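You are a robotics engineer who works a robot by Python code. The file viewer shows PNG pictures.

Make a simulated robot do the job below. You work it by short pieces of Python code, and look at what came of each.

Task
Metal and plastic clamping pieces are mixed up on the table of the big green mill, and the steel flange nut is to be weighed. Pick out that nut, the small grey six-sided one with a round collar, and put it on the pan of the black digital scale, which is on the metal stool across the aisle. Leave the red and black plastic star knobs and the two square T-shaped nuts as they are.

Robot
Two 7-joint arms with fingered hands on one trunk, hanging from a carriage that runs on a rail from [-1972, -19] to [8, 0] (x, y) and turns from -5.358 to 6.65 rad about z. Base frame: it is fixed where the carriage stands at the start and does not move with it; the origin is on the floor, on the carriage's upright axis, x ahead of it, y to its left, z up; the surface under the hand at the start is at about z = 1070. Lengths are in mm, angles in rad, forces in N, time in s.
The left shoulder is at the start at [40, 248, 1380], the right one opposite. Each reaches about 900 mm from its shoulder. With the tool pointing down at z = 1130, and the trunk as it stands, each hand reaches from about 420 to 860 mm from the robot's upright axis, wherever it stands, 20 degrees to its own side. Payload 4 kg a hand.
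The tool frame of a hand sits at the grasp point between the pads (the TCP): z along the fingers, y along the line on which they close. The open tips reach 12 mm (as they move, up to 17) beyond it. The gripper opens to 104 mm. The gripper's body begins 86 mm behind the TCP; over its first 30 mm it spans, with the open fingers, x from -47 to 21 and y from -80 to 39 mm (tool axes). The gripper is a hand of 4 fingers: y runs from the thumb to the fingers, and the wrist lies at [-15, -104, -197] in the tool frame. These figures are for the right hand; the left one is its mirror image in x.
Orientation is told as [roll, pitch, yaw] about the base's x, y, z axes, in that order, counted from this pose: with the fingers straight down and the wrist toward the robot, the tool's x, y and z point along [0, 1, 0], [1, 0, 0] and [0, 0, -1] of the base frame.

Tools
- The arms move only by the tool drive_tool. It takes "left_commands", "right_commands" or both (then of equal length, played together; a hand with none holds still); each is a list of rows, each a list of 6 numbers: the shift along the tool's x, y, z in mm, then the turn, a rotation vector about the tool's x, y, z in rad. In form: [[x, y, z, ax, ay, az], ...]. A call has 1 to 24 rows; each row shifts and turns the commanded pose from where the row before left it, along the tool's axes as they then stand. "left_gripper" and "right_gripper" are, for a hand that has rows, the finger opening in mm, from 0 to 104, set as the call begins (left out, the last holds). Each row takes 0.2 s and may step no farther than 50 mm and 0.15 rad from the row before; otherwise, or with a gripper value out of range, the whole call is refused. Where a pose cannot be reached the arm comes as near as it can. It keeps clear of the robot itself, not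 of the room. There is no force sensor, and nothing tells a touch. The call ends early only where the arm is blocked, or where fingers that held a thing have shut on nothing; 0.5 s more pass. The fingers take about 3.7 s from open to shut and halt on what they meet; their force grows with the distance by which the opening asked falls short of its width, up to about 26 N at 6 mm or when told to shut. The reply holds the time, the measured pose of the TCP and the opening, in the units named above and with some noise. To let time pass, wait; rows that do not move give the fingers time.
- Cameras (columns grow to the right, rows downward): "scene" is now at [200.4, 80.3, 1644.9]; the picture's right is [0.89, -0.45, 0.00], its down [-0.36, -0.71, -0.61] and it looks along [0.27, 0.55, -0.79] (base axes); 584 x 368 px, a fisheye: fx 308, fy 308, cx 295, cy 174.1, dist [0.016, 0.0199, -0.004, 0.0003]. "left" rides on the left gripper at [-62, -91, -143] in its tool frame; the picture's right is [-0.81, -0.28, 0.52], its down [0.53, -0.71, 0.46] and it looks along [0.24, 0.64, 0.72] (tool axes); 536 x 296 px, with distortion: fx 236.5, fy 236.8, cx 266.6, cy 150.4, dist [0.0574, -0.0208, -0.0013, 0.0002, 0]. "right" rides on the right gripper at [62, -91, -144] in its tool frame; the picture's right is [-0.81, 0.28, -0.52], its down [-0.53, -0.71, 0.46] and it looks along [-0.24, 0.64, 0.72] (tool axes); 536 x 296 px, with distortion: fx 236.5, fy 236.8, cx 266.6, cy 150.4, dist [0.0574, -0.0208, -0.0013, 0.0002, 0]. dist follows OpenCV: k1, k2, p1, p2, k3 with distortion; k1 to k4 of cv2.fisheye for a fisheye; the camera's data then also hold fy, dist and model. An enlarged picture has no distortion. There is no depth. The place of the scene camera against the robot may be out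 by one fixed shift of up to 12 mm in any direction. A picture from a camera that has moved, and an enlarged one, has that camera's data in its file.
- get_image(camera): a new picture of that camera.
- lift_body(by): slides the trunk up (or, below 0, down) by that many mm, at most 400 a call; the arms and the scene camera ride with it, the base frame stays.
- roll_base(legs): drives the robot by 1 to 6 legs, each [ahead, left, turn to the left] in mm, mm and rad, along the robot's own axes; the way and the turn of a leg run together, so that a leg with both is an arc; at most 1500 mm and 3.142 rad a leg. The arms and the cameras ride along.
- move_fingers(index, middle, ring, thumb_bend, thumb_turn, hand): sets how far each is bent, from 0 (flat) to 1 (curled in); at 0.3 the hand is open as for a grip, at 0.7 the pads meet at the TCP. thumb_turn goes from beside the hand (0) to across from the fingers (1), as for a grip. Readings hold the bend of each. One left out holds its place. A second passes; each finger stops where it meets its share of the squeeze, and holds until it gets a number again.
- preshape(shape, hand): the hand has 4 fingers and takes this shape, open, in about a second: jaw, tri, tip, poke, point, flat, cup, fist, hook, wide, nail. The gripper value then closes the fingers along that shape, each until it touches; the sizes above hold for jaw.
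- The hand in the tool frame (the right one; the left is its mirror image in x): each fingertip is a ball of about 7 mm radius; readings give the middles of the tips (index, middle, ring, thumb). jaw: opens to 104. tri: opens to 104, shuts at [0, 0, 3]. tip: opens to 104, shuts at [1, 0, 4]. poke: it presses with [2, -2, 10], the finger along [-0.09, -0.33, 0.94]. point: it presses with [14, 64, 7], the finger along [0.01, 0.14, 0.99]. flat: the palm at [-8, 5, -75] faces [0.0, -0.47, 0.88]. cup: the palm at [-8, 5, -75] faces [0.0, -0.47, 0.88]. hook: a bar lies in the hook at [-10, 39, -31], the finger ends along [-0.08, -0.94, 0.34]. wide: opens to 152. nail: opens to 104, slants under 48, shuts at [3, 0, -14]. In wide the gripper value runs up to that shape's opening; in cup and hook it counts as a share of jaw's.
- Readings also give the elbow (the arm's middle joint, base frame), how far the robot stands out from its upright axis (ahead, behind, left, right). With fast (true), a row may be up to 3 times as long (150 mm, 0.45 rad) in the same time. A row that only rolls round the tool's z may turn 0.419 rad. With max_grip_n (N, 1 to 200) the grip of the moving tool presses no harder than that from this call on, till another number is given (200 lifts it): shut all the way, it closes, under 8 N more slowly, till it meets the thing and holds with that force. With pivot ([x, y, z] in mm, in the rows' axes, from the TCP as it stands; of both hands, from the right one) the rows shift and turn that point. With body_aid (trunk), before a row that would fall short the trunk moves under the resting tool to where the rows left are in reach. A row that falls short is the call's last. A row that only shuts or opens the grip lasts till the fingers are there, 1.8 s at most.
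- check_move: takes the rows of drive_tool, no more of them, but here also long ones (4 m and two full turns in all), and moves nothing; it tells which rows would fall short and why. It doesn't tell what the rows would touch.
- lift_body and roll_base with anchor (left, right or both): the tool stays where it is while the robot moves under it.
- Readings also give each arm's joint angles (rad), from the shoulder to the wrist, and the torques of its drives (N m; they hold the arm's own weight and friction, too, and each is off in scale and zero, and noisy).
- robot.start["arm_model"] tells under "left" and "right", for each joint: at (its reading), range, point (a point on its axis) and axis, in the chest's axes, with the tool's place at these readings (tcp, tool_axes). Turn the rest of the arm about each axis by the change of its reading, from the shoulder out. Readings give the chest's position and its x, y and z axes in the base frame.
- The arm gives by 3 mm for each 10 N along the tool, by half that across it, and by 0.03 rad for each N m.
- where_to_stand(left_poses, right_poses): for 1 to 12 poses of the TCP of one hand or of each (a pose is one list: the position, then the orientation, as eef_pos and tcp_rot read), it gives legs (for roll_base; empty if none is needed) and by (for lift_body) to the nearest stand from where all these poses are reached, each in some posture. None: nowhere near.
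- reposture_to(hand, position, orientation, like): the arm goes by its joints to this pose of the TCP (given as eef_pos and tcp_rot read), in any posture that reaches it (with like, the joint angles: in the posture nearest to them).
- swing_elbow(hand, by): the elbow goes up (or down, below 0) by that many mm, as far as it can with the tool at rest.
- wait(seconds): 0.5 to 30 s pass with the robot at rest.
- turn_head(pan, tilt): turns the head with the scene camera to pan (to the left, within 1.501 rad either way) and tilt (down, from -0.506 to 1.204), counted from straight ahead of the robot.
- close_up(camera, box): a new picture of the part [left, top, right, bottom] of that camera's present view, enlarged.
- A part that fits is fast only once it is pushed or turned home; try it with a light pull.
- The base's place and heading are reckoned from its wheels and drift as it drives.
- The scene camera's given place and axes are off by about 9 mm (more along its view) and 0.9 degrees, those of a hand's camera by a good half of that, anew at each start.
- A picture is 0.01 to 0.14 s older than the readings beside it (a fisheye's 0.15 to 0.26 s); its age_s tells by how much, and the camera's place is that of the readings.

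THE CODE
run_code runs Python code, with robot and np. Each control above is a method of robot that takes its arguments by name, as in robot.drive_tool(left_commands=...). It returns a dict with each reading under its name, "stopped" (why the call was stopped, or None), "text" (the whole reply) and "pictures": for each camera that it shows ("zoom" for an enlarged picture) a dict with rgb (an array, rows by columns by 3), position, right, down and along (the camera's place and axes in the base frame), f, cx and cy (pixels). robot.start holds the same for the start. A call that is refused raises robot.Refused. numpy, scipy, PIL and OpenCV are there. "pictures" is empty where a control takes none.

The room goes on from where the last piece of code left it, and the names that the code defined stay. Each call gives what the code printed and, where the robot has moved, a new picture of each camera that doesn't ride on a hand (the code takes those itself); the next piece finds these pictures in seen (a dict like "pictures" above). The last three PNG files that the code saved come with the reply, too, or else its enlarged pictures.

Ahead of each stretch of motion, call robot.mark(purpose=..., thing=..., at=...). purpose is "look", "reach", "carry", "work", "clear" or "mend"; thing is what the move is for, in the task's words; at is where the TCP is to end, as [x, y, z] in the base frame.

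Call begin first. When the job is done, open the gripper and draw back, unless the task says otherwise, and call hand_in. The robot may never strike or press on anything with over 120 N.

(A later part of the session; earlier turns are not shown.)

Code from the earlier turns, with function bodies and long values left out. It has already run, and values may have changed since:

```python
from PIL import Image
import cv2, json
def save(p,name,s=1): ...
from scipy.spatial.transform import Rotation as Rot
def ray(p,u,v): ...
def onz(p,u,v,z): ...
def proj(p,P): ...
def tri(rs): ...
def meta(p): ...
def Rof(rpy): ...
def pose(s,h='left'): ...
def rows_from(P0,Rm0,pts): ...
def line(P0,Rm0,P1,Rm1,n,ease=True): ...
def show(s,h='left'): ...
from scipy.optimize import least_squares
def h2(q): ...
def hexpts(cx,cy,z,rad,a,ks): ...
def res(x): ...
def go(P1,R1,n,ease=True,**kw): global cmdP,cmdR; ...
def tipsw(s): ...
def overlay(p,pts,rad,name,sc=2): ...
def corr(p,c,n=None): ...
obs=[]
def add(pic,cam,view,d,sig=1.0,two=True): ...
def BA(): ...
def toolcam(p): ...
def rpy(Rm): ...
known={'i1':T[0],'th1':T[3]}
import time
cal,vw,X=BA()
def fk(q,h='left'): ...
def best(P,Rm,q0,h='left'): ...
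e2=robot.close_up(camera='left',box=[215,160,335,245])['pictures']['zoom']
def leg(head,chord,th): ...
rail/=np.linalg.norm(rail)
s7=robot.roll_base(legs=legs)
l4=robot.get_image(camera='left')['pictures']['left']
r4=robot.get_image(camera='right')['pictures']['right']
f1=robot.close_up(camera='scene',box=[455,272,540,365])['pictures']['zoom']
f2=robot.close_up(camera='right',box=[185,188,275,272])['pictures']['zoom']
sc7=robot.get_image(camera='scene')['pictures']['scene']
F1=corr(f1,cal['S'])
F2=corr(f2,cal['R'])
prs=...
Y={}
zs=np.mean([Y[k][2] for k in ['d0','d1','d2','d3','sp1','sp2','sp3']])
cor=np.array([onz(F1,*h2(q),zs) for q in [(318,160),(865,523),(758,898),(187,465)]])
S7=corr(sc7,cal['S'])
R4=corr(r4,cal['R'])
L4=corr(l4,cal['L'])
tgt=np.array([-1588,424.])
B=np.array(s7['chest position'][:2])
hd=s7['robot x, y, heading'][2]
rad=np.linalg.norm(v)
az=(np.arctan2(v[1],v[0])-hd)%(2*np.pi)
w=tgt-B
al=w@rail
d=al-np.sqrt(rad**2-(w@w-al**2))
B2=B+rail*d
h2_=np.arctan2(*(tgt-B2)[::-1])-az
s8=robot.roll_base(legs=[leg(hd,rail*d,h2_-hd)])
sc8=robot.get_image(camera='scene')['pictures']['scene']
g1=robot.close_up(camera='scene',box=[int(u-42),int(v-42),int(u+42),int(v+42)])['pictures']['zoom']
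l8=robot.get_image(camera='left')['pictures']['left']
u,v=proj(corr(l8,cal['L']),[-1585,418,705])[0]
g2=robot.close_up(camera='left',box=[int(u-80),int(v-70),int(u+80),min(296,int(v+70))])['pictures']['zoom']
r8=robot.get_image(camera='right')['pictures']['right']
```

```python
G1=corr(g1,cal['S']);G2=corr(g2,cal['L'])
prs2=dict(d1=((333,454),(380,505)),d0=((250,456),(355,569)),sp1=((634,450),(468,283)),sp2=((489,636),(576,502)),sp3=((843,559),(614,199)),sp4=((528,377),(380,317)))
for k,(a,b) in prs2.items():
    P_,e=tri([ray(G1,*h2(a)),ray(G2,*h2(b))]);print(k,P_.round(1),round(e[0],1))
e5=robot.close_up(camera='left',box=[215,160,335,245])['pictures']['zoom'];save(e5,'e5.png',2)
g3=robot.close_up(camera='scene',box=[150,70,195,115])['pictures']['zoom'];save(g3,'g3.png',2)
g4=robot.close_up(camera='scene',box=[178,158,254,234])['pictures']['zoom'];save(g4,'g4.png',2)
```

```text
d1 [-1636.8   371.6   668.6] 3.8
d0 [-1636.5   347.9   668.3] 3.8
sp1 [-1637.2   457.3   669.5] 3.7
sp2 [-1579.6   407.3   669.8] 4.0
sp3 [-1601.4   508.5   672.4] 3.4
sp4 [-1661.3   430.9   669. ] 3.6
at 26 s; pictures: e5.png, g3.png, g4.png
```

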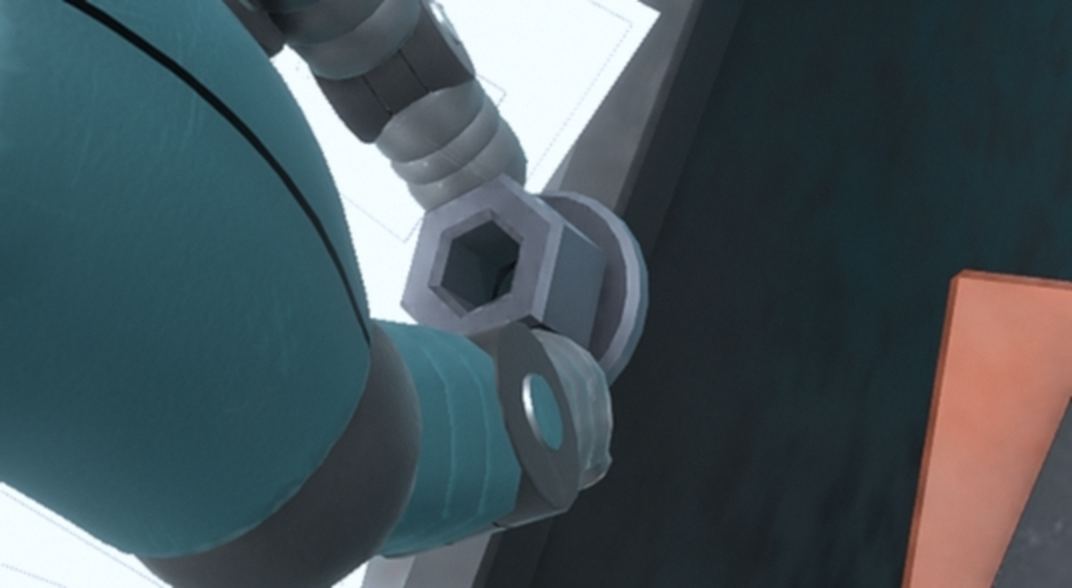

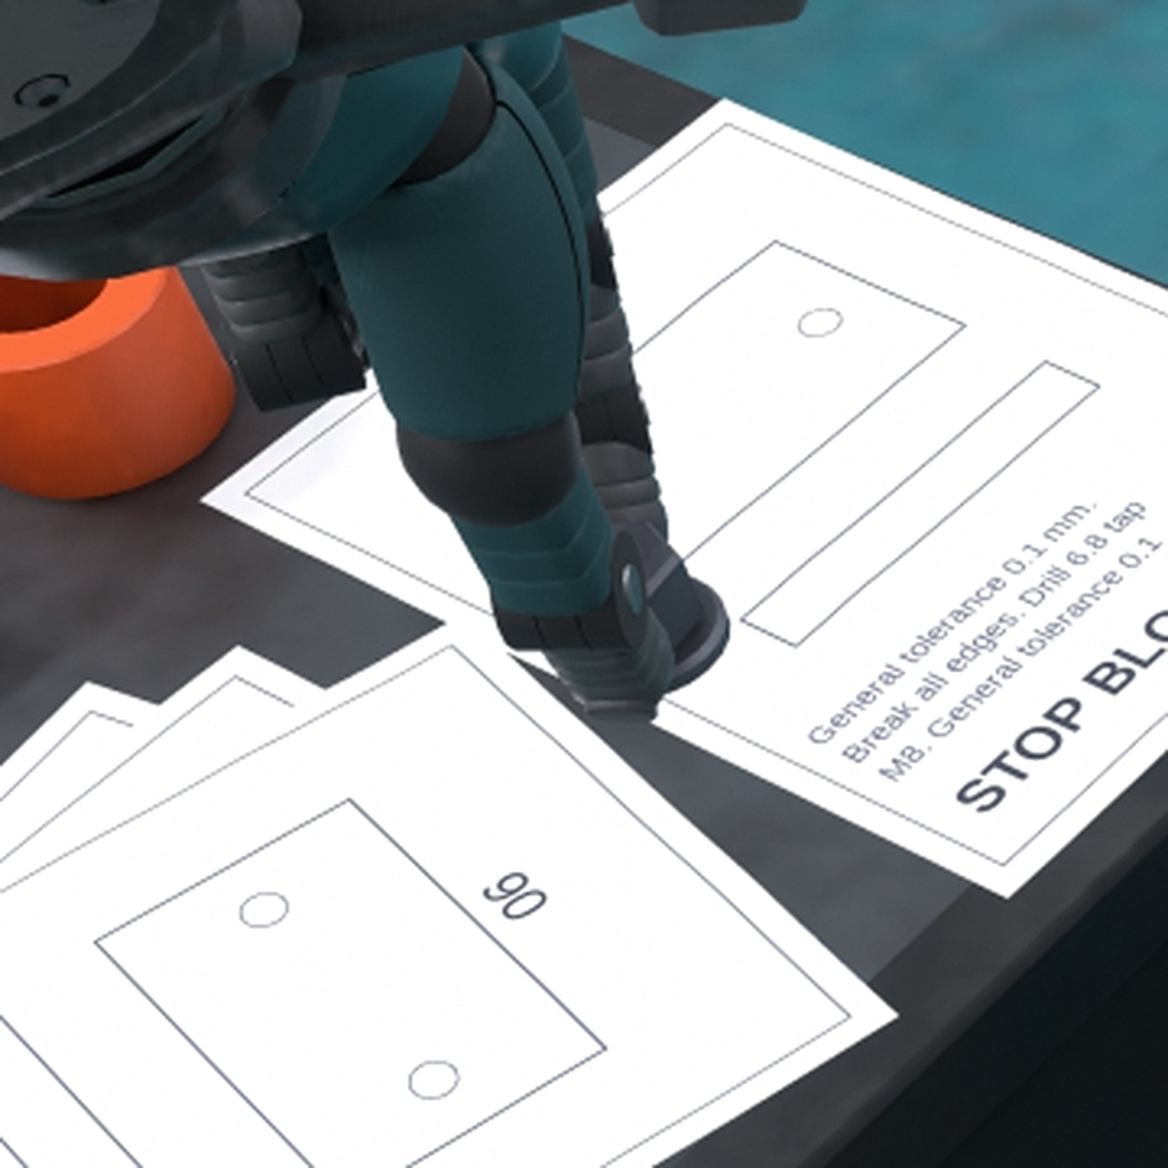

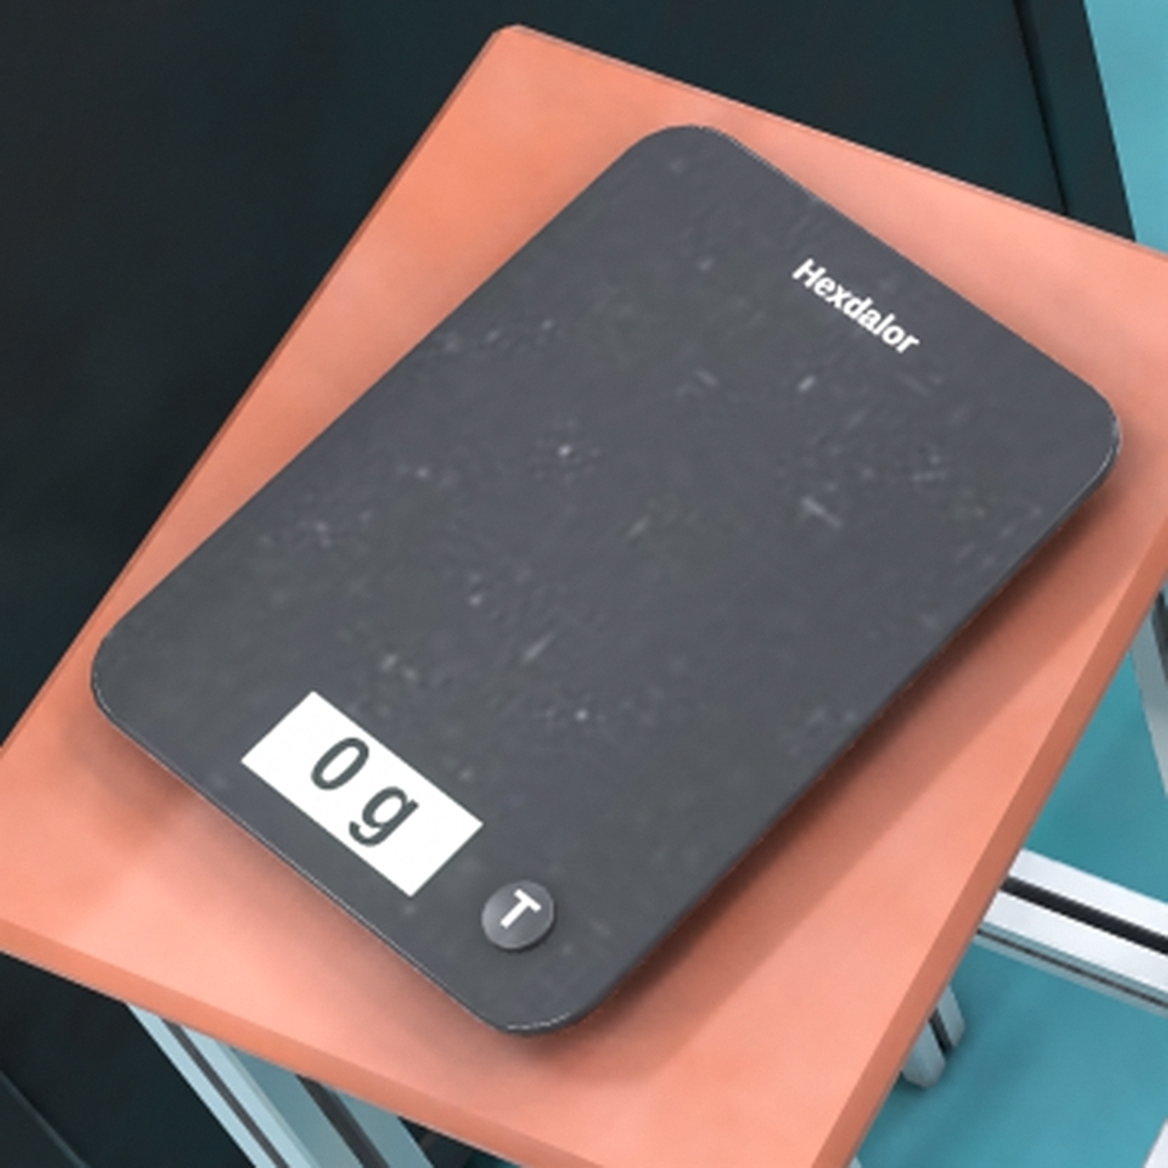

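```python
robot.mark(purpose='carry',thing='steel flange nut',at=[-1600,440,688])
s10=robot.lift_body(by=-400);show(s10)
time.sleep(0.3)
sc10=robot.get_image(camera='scene')['pictures']['scene'];u,v=proj(corr(sc10,cal['S']),[-1606,440,675])[0]
k1=robot.close_up(camera='scene',box=[int(u-52),int(v-52),int(u+52),int(v+52)])['pictures']['zoom'];save(k1,'k1.png',2)
l10=robot.get_image(camera='left')['pictures']['left'];save(l10,'l10.png',2)
k2=robot.close_up(camera='left',box=[240,130,440,270])['pictures']['zoom'];save(k2,'k2.png',2)
```

```text
stopped None
time 31.1
left_eef_pos [-1581.9, 437.4, 786.7]
left_tcp_rot [-0.004, 0.003, 2.471]
left_gripper_width 15.3
left_shape tip
left_bend [0.63, 1.0, 1.0, 0.63, 1.0]
left_fingertips [[-0.9, 13.7, 4.3], [7.9, -1.7, -58.8], [25.3, -3.1, -65.8], [-1.1, -16.5, 3.1]]
left_joint angles [-0.958, 2.402, 0.641, 1.484, 1.429, -0.848, 1.246]
left_elbow [-1474.0, 30.9, 1106.2]
robot x, y, heading [-953.8, -8.4, 2.017]
chest position [-955.7, -9.2, 981.2]
stands out [715.0, 94.0, 535.0, 358.0]
head pan, tilt [0.199, 1.0]
at 31 s; pictures: scene, k1.png, l10.png, k2.png
```

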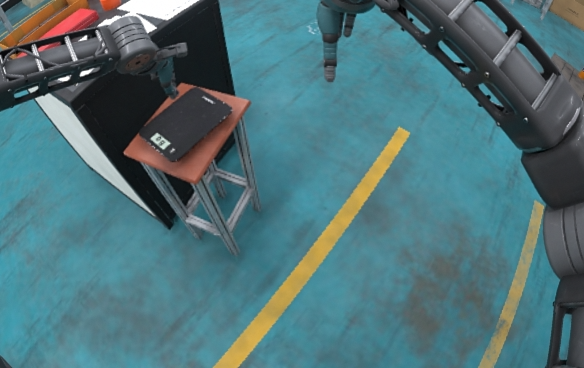

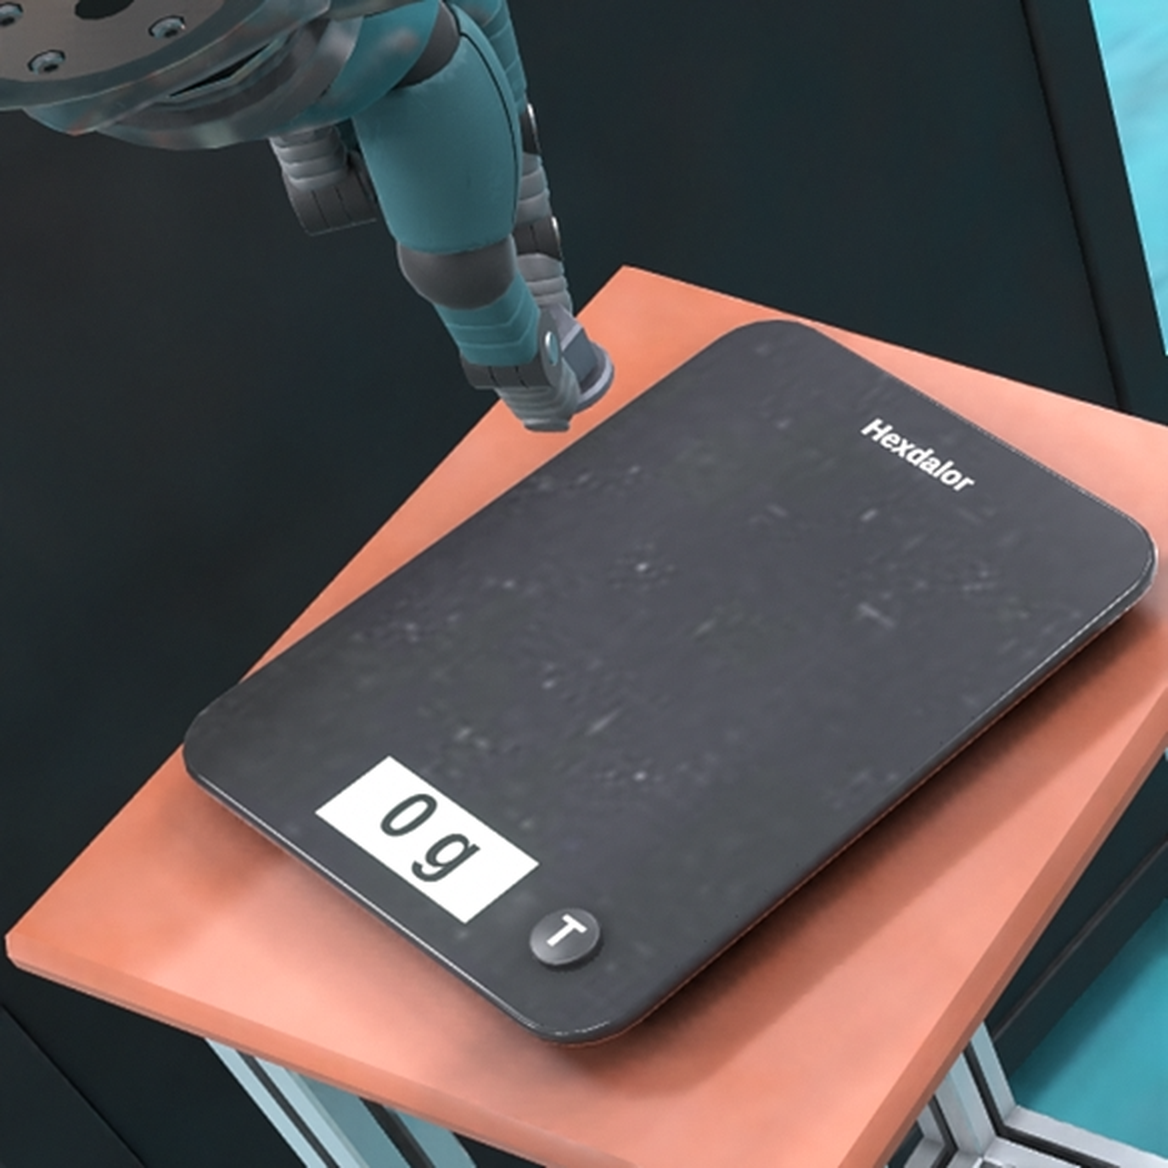

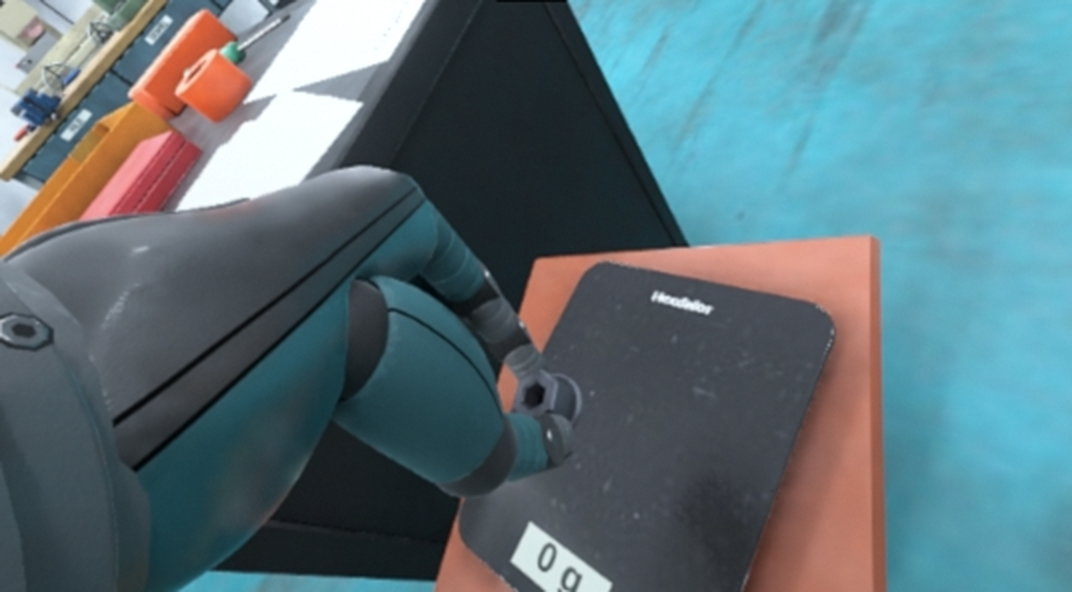

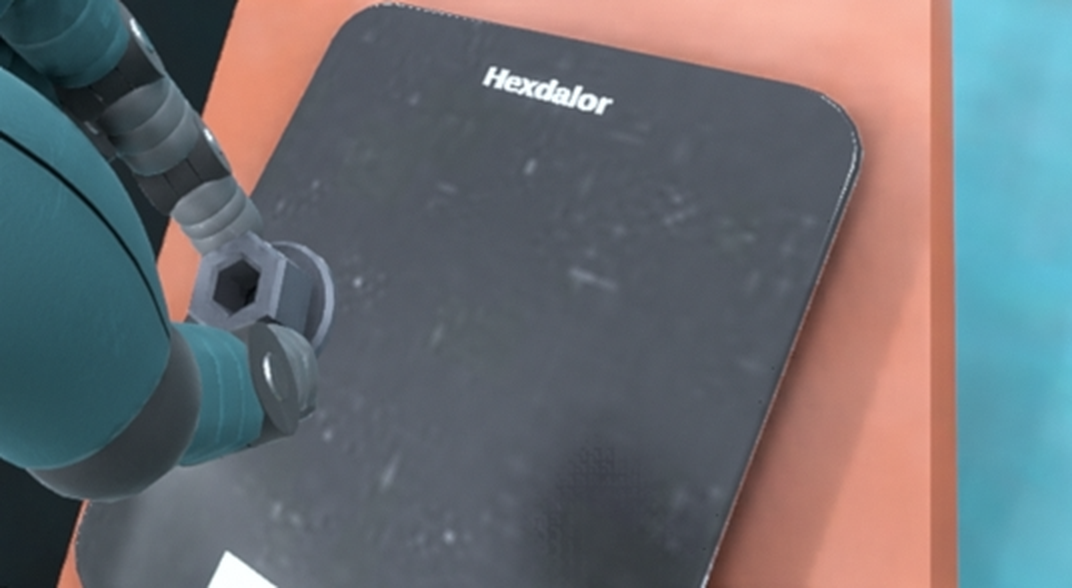

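```python
obsA=list(obs)
add(g1,'S','s8',dict(pd0=(250,456),pd1=(333,454),pd2=(363,646),pd3=(276,647),p1=(634,450),p2=(489,636),p3=(843,559),p4=(528,377),p5=(489,493),p6=(697,354),p7=(845,412)),1.0)
add(g2,'L','l8',dict(pd0=(355,569),pd1=(380,505),p1=(468,283),p2=(576,502),p3=(614,199),p4=(380,317),p5=(459,413),p6=(415,187),p7=(499,119)),1.0)
add(g4,'S','s9',dict(pd0=(242,762),pd1=(312,691),pd2=(483,824),pd3=(413,897),p1=(564,451),p2=(581,715),p3=(806,383),p4=(422,471),p5=(475,599),p6=(547,325),p7=(705,263)),1.0)
add(k1,'S','s10',dict(pd0=(316,812),pd1=(390,756),pd2=(539,863),pd3=(466,922),p1=(642,567),p2=(640,776),p3=(868,515),p4=(509,582),p5=(548,683),p6=(633,470)),1.0)
add(k2,'L','l10',dict(pd1=(227,551),p1=(357,282),p2=(449,537),p3=(530,166),p5=(327,435),p6=(316,184),p7=(413,99)),1.0)
add(l10,'L','l10',dict(pd0=(510,563),pd2=(612,583)),0.7)
add(g3,'S','s9',dict(n1=(648,523),n2=(672,553)),2.0)
add(e5,'L','l8',dict(n1=(501,180),n2=(551,219)),2.0)
heads=dict(s0=0,s8=2.017,s9=2.017,s10=2.017,s11=2.017)
from scipy.sparse import lil_matrix
def BA2():
    names=sorted({o[0] for o in obs}-set(known));views=sorted({o[3] for o in obs if o[3]});cams=['S','L','R']
    X0=[tri([ray(corr(o[1],cal[o[2]]),*o[4]) for o in obs if o[0]==n])[0] for n in names]
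    x0=np.r_[cal['S'],cal['L'],cal['R'],np.zeros(6*len(views)),np.ravel(X0),0,0,0,0,0,0,1070,675]
    def un(x): return dict(zip(cams,x[:18].reshape(3,6))),dict(zip(views,x[18:18+6*len(views)].reshape(-1,6))),{**dict(zip(names,x[18+6*len(views):-8].reshape(-1,3))),**known}
    grp={}
    for o in obs: grp.setdefault((id(o[1]),o[3]),[]).append(o)
    def f(x):
        c,v,X=un(x);r=[];fs=dict(zip(cams,x[-8:-5]))
        for g in grp.values():
            _,pic,cam,view,_,_=g[0];pc=corr(pic,c[cam],v.get(view));pc['f']=pic['f']*(1+fs[cam])
            if 'fy' in pc: pc['fy']=pic['fy']*(1+fs[cam])
            if cam=='S': pc['position']=pc['position']+Rot.from_euler('z',heads[view]).apply(x[-5:-2])
            r+=list(((proj(pc,[X[o[0]] for o in g])-[o[4] for o in g])/np.array([[o[5]] for o in g])).ravel())
        r+=list(c['S']/[5,5,7,.01,.01,.01])+list(x[-5:-2]/5)+list(x[-8:-5]/.008)
        for k in 'LR': r+=list(c[k]/[3,3,4,.006,.006,.006])
        for k in views: r+=list(v[k]/[.6,.6,.6,.002,.002,.002])
        r+=[(X[k][2]-x[-2])/.5 for k in names if k[0]=='c']+[(X[k][2]-x[-1])/.3 for k in names if k[0]=='p']
        return np.array(r)
    o=least_squares(f,x0,x_scale='jac',max_nfev=15);c,v,X=un(o.x)
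    sd=np.sqrt(np.diag(np.linalg.inv(o.jac.T@o.jac)))
    print('cost',o.cost,len(o.fun),'tail',o.x[-8:],sd[-8:]);print(c);print(v)
    for n in names:
        if n[0] in 'pn': print(n,X[n].round(1))
    return c,v,X,o.x
cal2,vw2,X2,xx=BA2()
Pt,Rt=toolcam(k2);print(Pt,rpy(Rt))
for k,(a,b) in dict(p1=((468,283),(357,282)),p3=((614,199),(530,166)),p2=((576,502),(449,537))).items(): print(k,tri([ray(corr(g2,cal2['L']),*h2(a)),ray(corr(k2,cal2['L']),*h2(b))]))
Hm,_=cv2.findHomography(np.array([o[4] for o in obs if o[1] is g1]),np.array([X2[o[0]][:2] for o in obs if o[1] is g1]))
cor=cv2.perspectiveTransform(h2([(187,296),(926,283),(1066,824),(255,836)])[None],Hm)[0];print(cor,cor.mean(0))
```

```text
cost 35.39473024428036 356 tail [  -0.0024    0.003    -0.0024   -1.5373   -2.5372   -3.429  1069.1543
  660.8042] [0.0045 0.0046 0.0062 2.7235 2.6394 4.0548 1.8001 2.4121]
{'S': array([12.1325,  5.0678,  3.522 , -0.0067, -0.0024, -0.0099]), 'L': array([-1.0339, -1.5102,  0.9777,  0.0027, -0.0029, -0.0068]), 'R': array([-0.4008,  2.3864, -4.6329, -0.0021, -0.0007, -0.0052])}
{'l0': array([ 0.1804,  0.1386,  0.2227,  0.0002, -0.0025,  0.0013]), 'l1': array([ 0.2626, -0.4503, -0.1927, -0.0012,  0.0009,  0.0003]), 'l10': array([-0.3349, -0.0124,  0.0366,  0.0001,  0.001 ,  0.    ]), 'l2': array([-0.1068, -0.0585,  0.0706,  0.0001,  0.0003, -0.001 ]), 'l8': array([-0.0451, -0.1561,  0.0529, -0.    , -0.0008, -0.0003]), 'r0': array([-0.1397, -0.0122,  0.0237, -0.0004,  0.0004,  0.0003]), 's0': array([-0.0102,  0.379 ,  0.0402,  0.0028, -0.0001,  0.0017]), 's10': array([ 0.2069, -0.1933,  0.1322, -0.    , -0.0001,  0.0003]), 's8': array([ 0.1969,  0.2566, -0.1428,  0.0021, -0.0029, -0.0012]), 's9': array([-0.0238,  0.1052, -0.0789, -0.0004,  0.0007, -0.0005])}
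n1 [-1581.8   446.7  1189.3]
n2 [-1574.3   445.1  1188.7]
nut [ 686.9  303.8 1085.5]
nut2 [ 713.6  290.2 1086.6]
p1 [-1635.2   461.1   660.8]
p2 [-1577.3   410.7   660.8]
p3 [-1600.2   513.4   660.8]
p4 [-1659.4   434.6   660.8]
p5 [-1621.7   417.3   660.8]
p6 [-1666.2   485.    660.8]
p7 [-1647.    523.9   660.8]
pd0 [-1634.1   350.8   660.9]
pd1 [-1634.6   374.8   660.8]
pd2 [-1575.    375.5   660.8]
pd3 [-1574.6   351.6   660.8]
[-1579.5976   436.1788   787.9816] [-0.0025  0.0018  2.4702]
p1 (array([-1635.3416,   461.2036,   659.1463]), [0.02277541770668868, 0.022775417706624834])
p3 (array([-1599.8051,   513.5796,   659.7842]), [0.2606819441076564, 0.2606819441078434])
p2 (array([-1576.8519,   410.4439,   659.0903]), [0.10983141830196101, 0.1098314183018949])
[[-1687.5463   338.2644]
 [-1689.9639   557.0677]
 [-1521.677    556.108 ]
 [-1519.9435   339.4735]] [-1604.7827   447.7284]
at 31 s; pictures: none, as the robot has not moved
```

```python
robot.mark(purpose='carry',thing='steel flange nut',at=[-1605,448,674])
s11=robot.lift_body(by=-80);print(s11['stopped'],s11['left_eef_pos'])
l11=robot.get_image(camera='left')['pictures']['left'];Pt,Rt=toolcam(l11);print(Pt)
G=np.array([-1603,447,681.])
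pts=[(Pt+(G-Pt)*[a,a,b],Rt) for a,b in [(0.25,0.15),(0.65,0.45),(0.92,0.78),(1,1)]]
rows=rows_from(Pt,Rt,pts);t=robot.check_move(left_commands=rows+[[0,0,12,0,0,0]])['text'];print(t)
if 'every row' in t:
    s12=robot.drive_tool(left_commands=rows);show(s12)
    time.sleep(0.3)
    m1=robot.close_up(camera='left',box=[210,60,450,240])['pictures']['zoom'];save(m1,'m1.png',2)
    sc12=robot.get_image(camera='scene')['pictures']['scene'];u,v=proj(corr(sc12,cal2['S']),[-1603,425,668])[0]
    m2=robot.close_up(camera='scene',box=[int(u-36),int(v-36),int(u+36),int(v+36)])['pictures']['zoom'];save(m2,'m2.png',2)
    Pt,Rt=toolcam(m1);print(Pt,rpy(Rt))
```

```text
None [-1581.5, 437.7, 708.1]
[-1580.5321   437.7428   706.7876]
every row is in reach
left fingertips at the last pose, as now bent (base frame): [[-1615.0, 455.0, 664.0], [-1607.0, 438.0, 728.0], [-1616.0, 424.0, 734.0], [-1591.0, 436.0, 666.0]]
stopped None
time 33.9
left_eef_pos [-1604.3, 445.9, 680.2]
left_tcp_rot [-0.004, 0.003, 2.471]
left_gripper_width 14.4
left_shape tip
left_bend [0.63, 1.0, 1.0, 0.64, 1.0]
left_fingertips [[-0.9, 13.7, 4.3], [7.9, -1.7, -58.8], [25.3, -3.1, -65.8], [-0.3, -16.1, 3.3]]
left_joint angles [-1.047, 2.424, 0.649, 1.375, 1.447, -0.789, 1.201]
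left_elbow [-1476.0, 48.2, 1009.0]
robot x, y, heading [-953.8, -8.4, 2.017]
chest position [-954.5, -9.5, 900.5]
stands out [733.0, 94.0, 527.0, 358.0]
head pan, tilt [0.199, 1.0]
[-1603.7139   446.4992   680.3787] [-0.0008  0.003   2.4701]
at 34 s; pictures: scene, m1.png, m2.png
```

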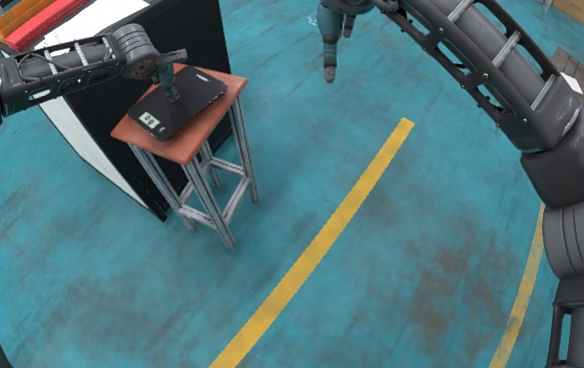

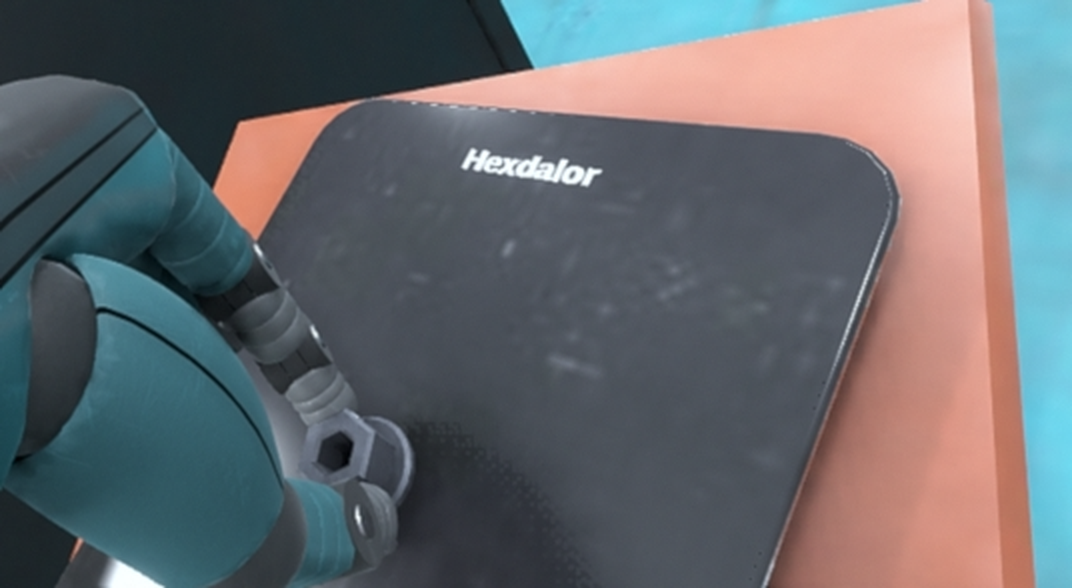

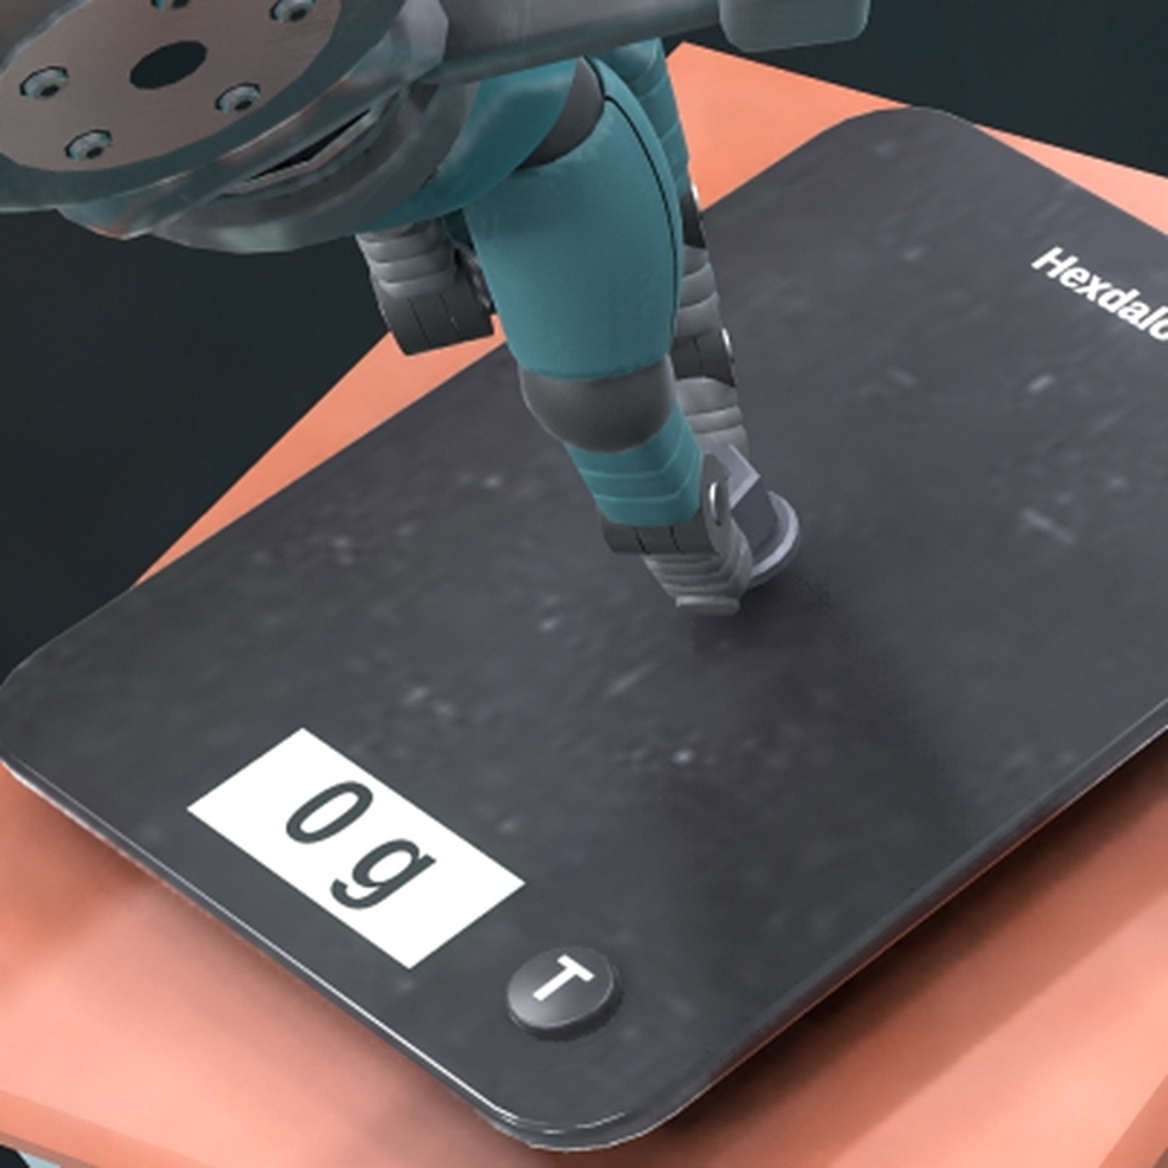

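```python
add(m2,'S','s11',dict(pd0=(187,809),pd1=(303,728),pd2=(526,883),pd3=(410,969),p2=(683,757),p3=(1040,383),p4=(492,481),p5=(548,624),n3=(733,447),n4=(754,472),pH=(1053,248)),1.2)
add(m1,'L','l11',dict(p3=(509,248),pH=(468,149),pr=(602,169)),1.0)
for k,q in dict(n3=(501,180),n4=(551,219)).items():
    o_,d_=ray(e5,*h2(q));x_,y_=(h2(q)-[e5['cx'],e5['cy']])/e5['f'];add(m1,'L','l11',{k:(x_*m1['f']+m1['cx'],y_*m1['f']+m1['cy'])},0.8,False);print(k,(np.array(obs[-1][4])+.5)*2)
add(k2,'L','l10',dict(pH=(490,67),pr=(612,101)),1.0)
add(g2,'L','l8',dict(pH=(572,99),pr=(683,150)),1.0)
add(g4,'S','s9',dict(pH=(810,259),pr=(919,341)),1.0)
cal2,vw2,X2,xx=BA2()
print('gap by tcp',Pt[2]+vw2['l11'][2]-(1084.5-xx[-2])-xx[-1],'gap by nut top',(X2['n3'][2]+X2['n4'][2])/2-16.4-xx[-1])
```

```text
n3 [345.7483 411.9159]
n4 [369.4229 430.3822]
cost 39.773348706895014 414 tail [  -0.0015    0.004    -0.0028   -2.6691   -2.558    -3.1903 1068.8385
  659.473 ] [0.0042 0.0043 0.0062 2.5301 2.5746 4.0241 1.7709 2.0034]
{'S': array([13.1655,  5.5781,  2.6198, -0.0056, -0.0026, -0.0097]), 'L': array([-1.0655, -1.385 ,  1.0802,  0.0032, -0.0028, -0.0069]), 'R': array([ 0.0059,  2.4556, -4.6943, -0.002 , -0.0007, -0.0053])}
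{'l0': array([ 0.1167,  0.1607,  0.1981,  0.0004, -0.0024,  0.0013]), 'l1': array([ 0.2705, -0.4799, -0.155 , -0.0012,  0.0008,  0.0003]), 'l10': array([-0.2919,  0.1577, -0.0312,  0.0006,  0.0008, -0.0003]), 'l11': array([-0.1035, -0.1789,  0.06  , -0.0004,  0.0001, -0.0001]), 'l2': array([-0.0705, -0.0871,  0.0774,  0.0001,  0.0003, -0.001 ]), 'l8': array([-0.0524, -0.1363,  0.036 ,  0.0001, -0.0007,  0.0002]), 'r0': array([-0.1382, -0.0266,  0.0318, -0.0004,  0.0004,  0.0003]), 's0': array([0.0128, 0.435 , 0.0188, 0.0029, 0.    , 0.002 ]), 's10': array([ 0.1776, -0.1424,  0.085 , -0.0001, -0.0003,  0.0001]), 's11': array([ 0.1026, -0.0926,  0.1102,  0.0001,  0.0003, -0.0001]), 's8': array([ 0.2357,  0.2623, -0.1279,  0.0023, -0.0032, -0.0013]), 's9': array([-0.0681,  0.1301, -0.132 , -0.0003,  0.0009, -0.0003])}
n1 [-1582.    446.7  1189.1]
n2 [-1574.5   445.1  1188.5]
n3 [-1605.4   455.5   682.3]
n4 [-1597.6   453.8   682. ]
nut [ 687.1  304.  1085.3]
nut2 [ 713.7  290.3 1086.4]
p1 [-1635.9   461.6   659.4]
p2 [-1577.8   411.1   659.5]
p3 [-1600.7   514.1   659.4]
p4 [-1660.1   435.1   659.4]
p5 [-1622.4   417.7   659.5]
p6 [-1667.    485.6   659.4]
p7 [-1647.8   524.6   659.5]
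pH [-1627.2   542.    659.5]
pd0 [-1634.8   351.2   659.6]
pd1 [-1635.3   375.1   659.5]
pd2 [-1575.5   375.8   659.5]
pd3 [-1575.1   351.9   659.5]
pr [-1586.1   541.1   659.5]
gap by tcp 5.304168838846749 gap by nut top 6.300689445224521
at 34 s; pictures: none, as the robot has not moved
```

```python
s13=robot.drive_tool(left_commands=[[0,0,4,0,0,0],[0,0,2.2,0,0,0]]);print(s13['stopped'],s13['left_eef_pos'],s13['left_gripper_width'])
box=[int(u-36),int(v-36),int(u+36),int(v+36)]
m3=robot.close_up(camera='scene',box=box)['pictures']['zoom'];save(m3,'m3.png',2)
e6=robot.close_up(camera='left',box=[215,160,335,245])['pictures']['zoom'];save(e6,'e6.png',2);print(toolcam(e6)[0])
```

```text
None [-1605.2, 446.1, 674.4] 15.1
[-1602.8433   445.8698   675.9343]
at 35 s; pictures: scene, m3.png, e6.png
```

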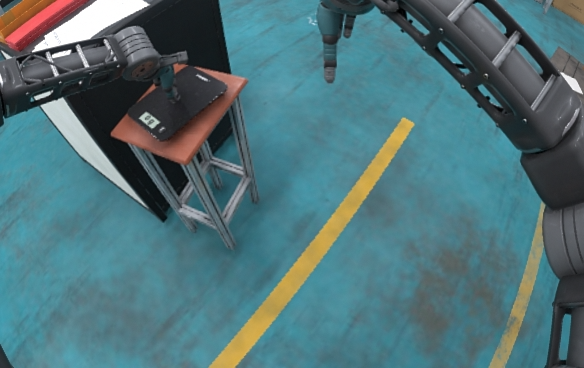

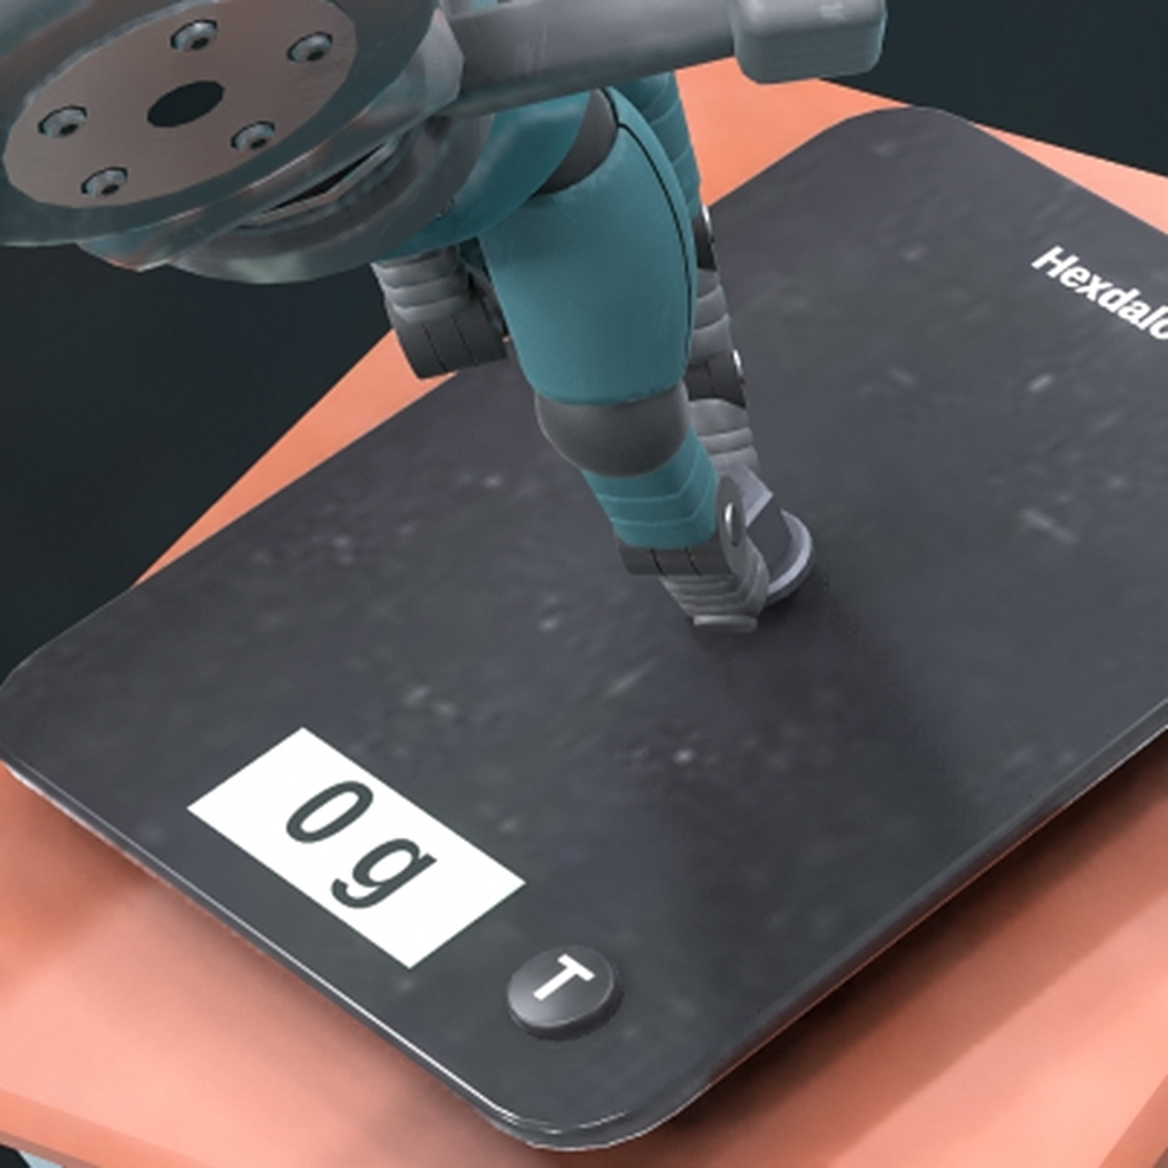

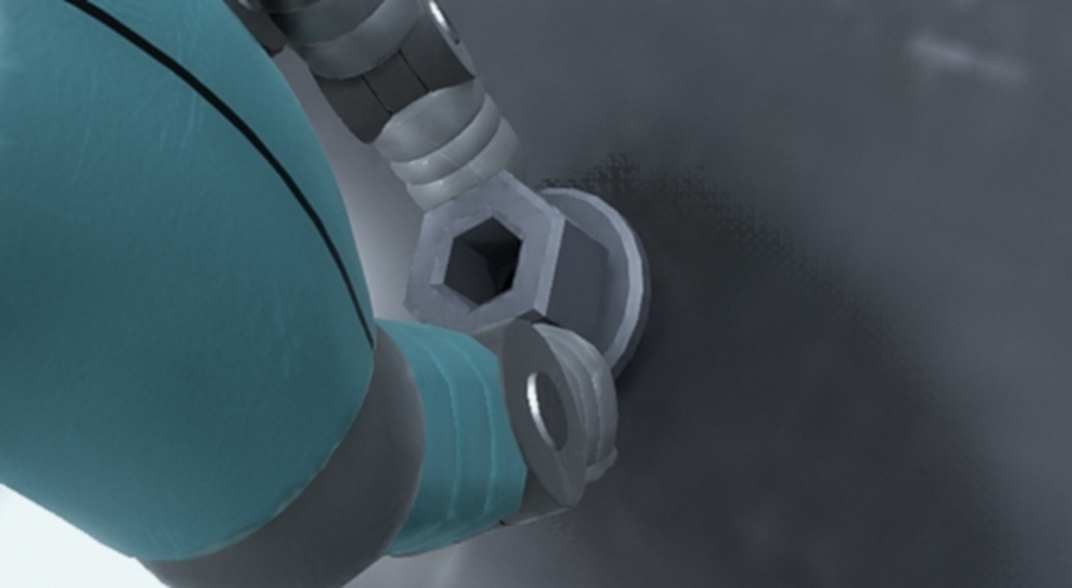

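```python
print(s12['left_joint torques']);print(s13['left_joint torques']);print(s10['left_joint torques'],s11['left_joint torques'])
print(s12['left_fingertips'],s13['left_fingertips'],s13['left_tcp_rot'])
for s_ in (s12,s13): print(fk(np.array(s_['left_joint angles']))[0])
time.sleep(1.5)
m4=robot.close_up(camera='scene',box=box)['pictures']['zoom'];save(m4,'m4.png',1)
e7=robot.close_up(camera='left',box=[215,160,335,245])['pictures']['zoom'];print(toolcam(e7)[0])
cr=lambda p:cv2.resize(np.array(p['rgb']).astype('uint8')[50:260,170:350],None,fx=2.5,fy=2.5,interpolation=cv2.INTER_CUBIC)
Image.fromarray(np.hstack([cr(e2),cr(e5),cr(e7)])).save('cmp.png')
m5=robot.close_up(camera='left',box=[210,60,450,240])['pictures']['zoom'];save(m5,'m5.png',2)
```

```text
[19.18, 3.7, 5.79, -1.02, -0.67, 0.33, 0.01]
[18.42, 4.87, 6.21, -0.74, -0.7, 0.39, 0.06]
[17.68, 4.52, 6.28, -0.67, -0.69, 0.39, 0.02] [17.54, 5.09, 6.23, -1.19, -0.7, 0.4, 0.03]
[[-0.9, 13.7, 4.3], [7.9, -1.7, -58.8], [25.3, -3.1, -65.8], [-0.3, -16.1, 3.3]] [[-0.9, 13.7, 4.3], [7.9, -1.7, -58.8], [25.3, -3.1, -65.8], [-1.2, -16.1, 2.5]] [-0.004, 0.003, 2.471]
[ 690.5083  390.1524 -219.6252]
[ 690.0592  390.5327 -227.0175]
[-1602.8433   445.8698   675.9343]
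at 35 s; pictures: m4.png, cmp.png, m5.png
```

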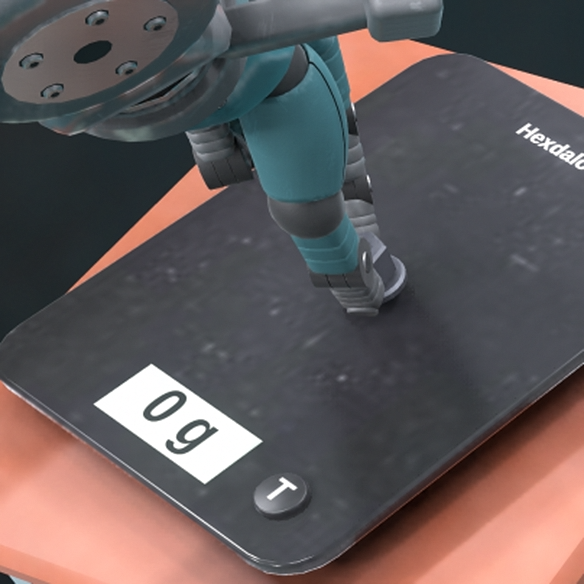

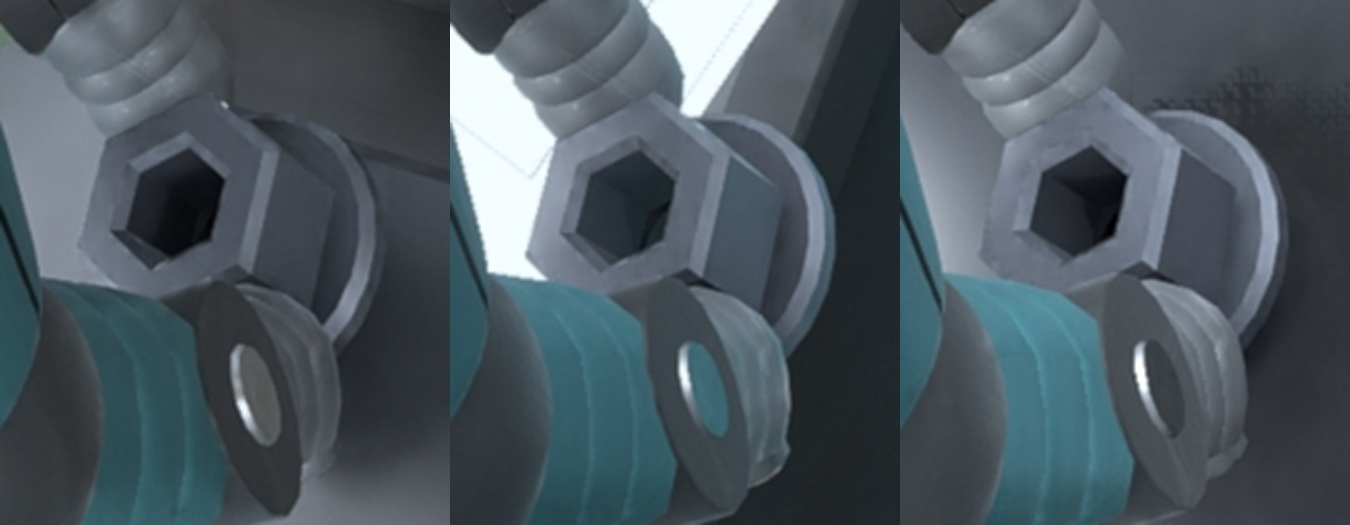

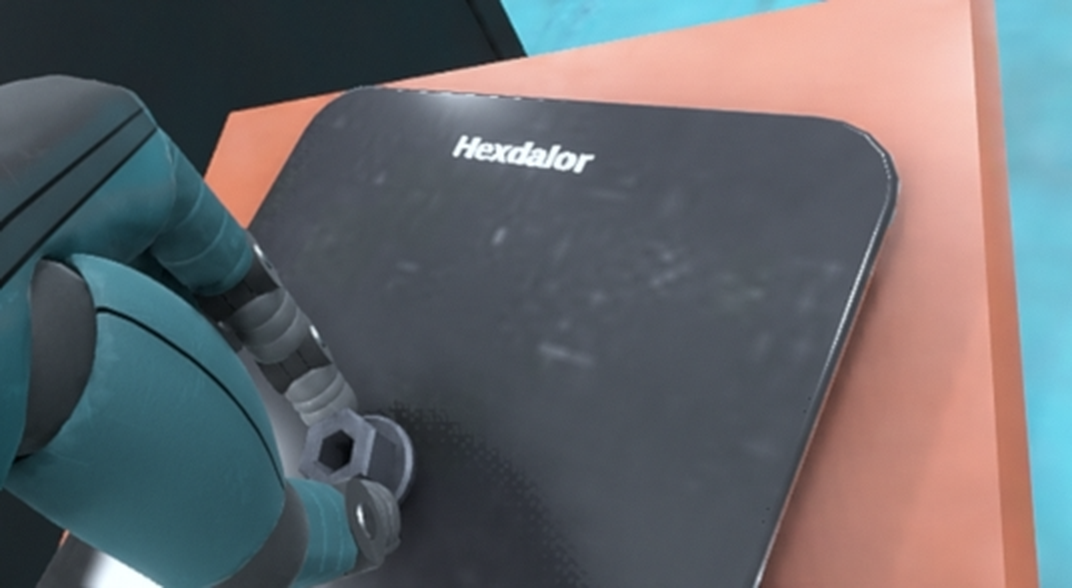

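```python
s14=robot.drive_tool(left_commands=[[0,0,1.5,0,0,0]]);print(s14['stopped'],s14['left_eef_pos'],s14['left_gripper_width'],s14['left_joint torques'],s14['left_fingertips'])
m6=robot.close_up(camera='scene',box=box)['pictures']['zoom'];save(m6,'m6.png',2)
e8=robot.close_up(camera='left',box=[215,160,335,245])['pictures']['zoom'];save(e8,'e8.png',2);print(toolcam(e8)[0])
```

```text
None [-1603.7, 446.9, 672.0] 15.1 [18.62, 4.27, 5.72, -1.03, -0.62, 0.29, 0.01] [[-0.9, 13.7, 4.3], [7.9, -1.7, -58.8], [25.3, -3.1, -65.8], [-1.2, -16.1, 2.5]]
[-1601.5552   446.7257   671.3519]
at 35 s; pictures: scene, m6.png, e8.png
```

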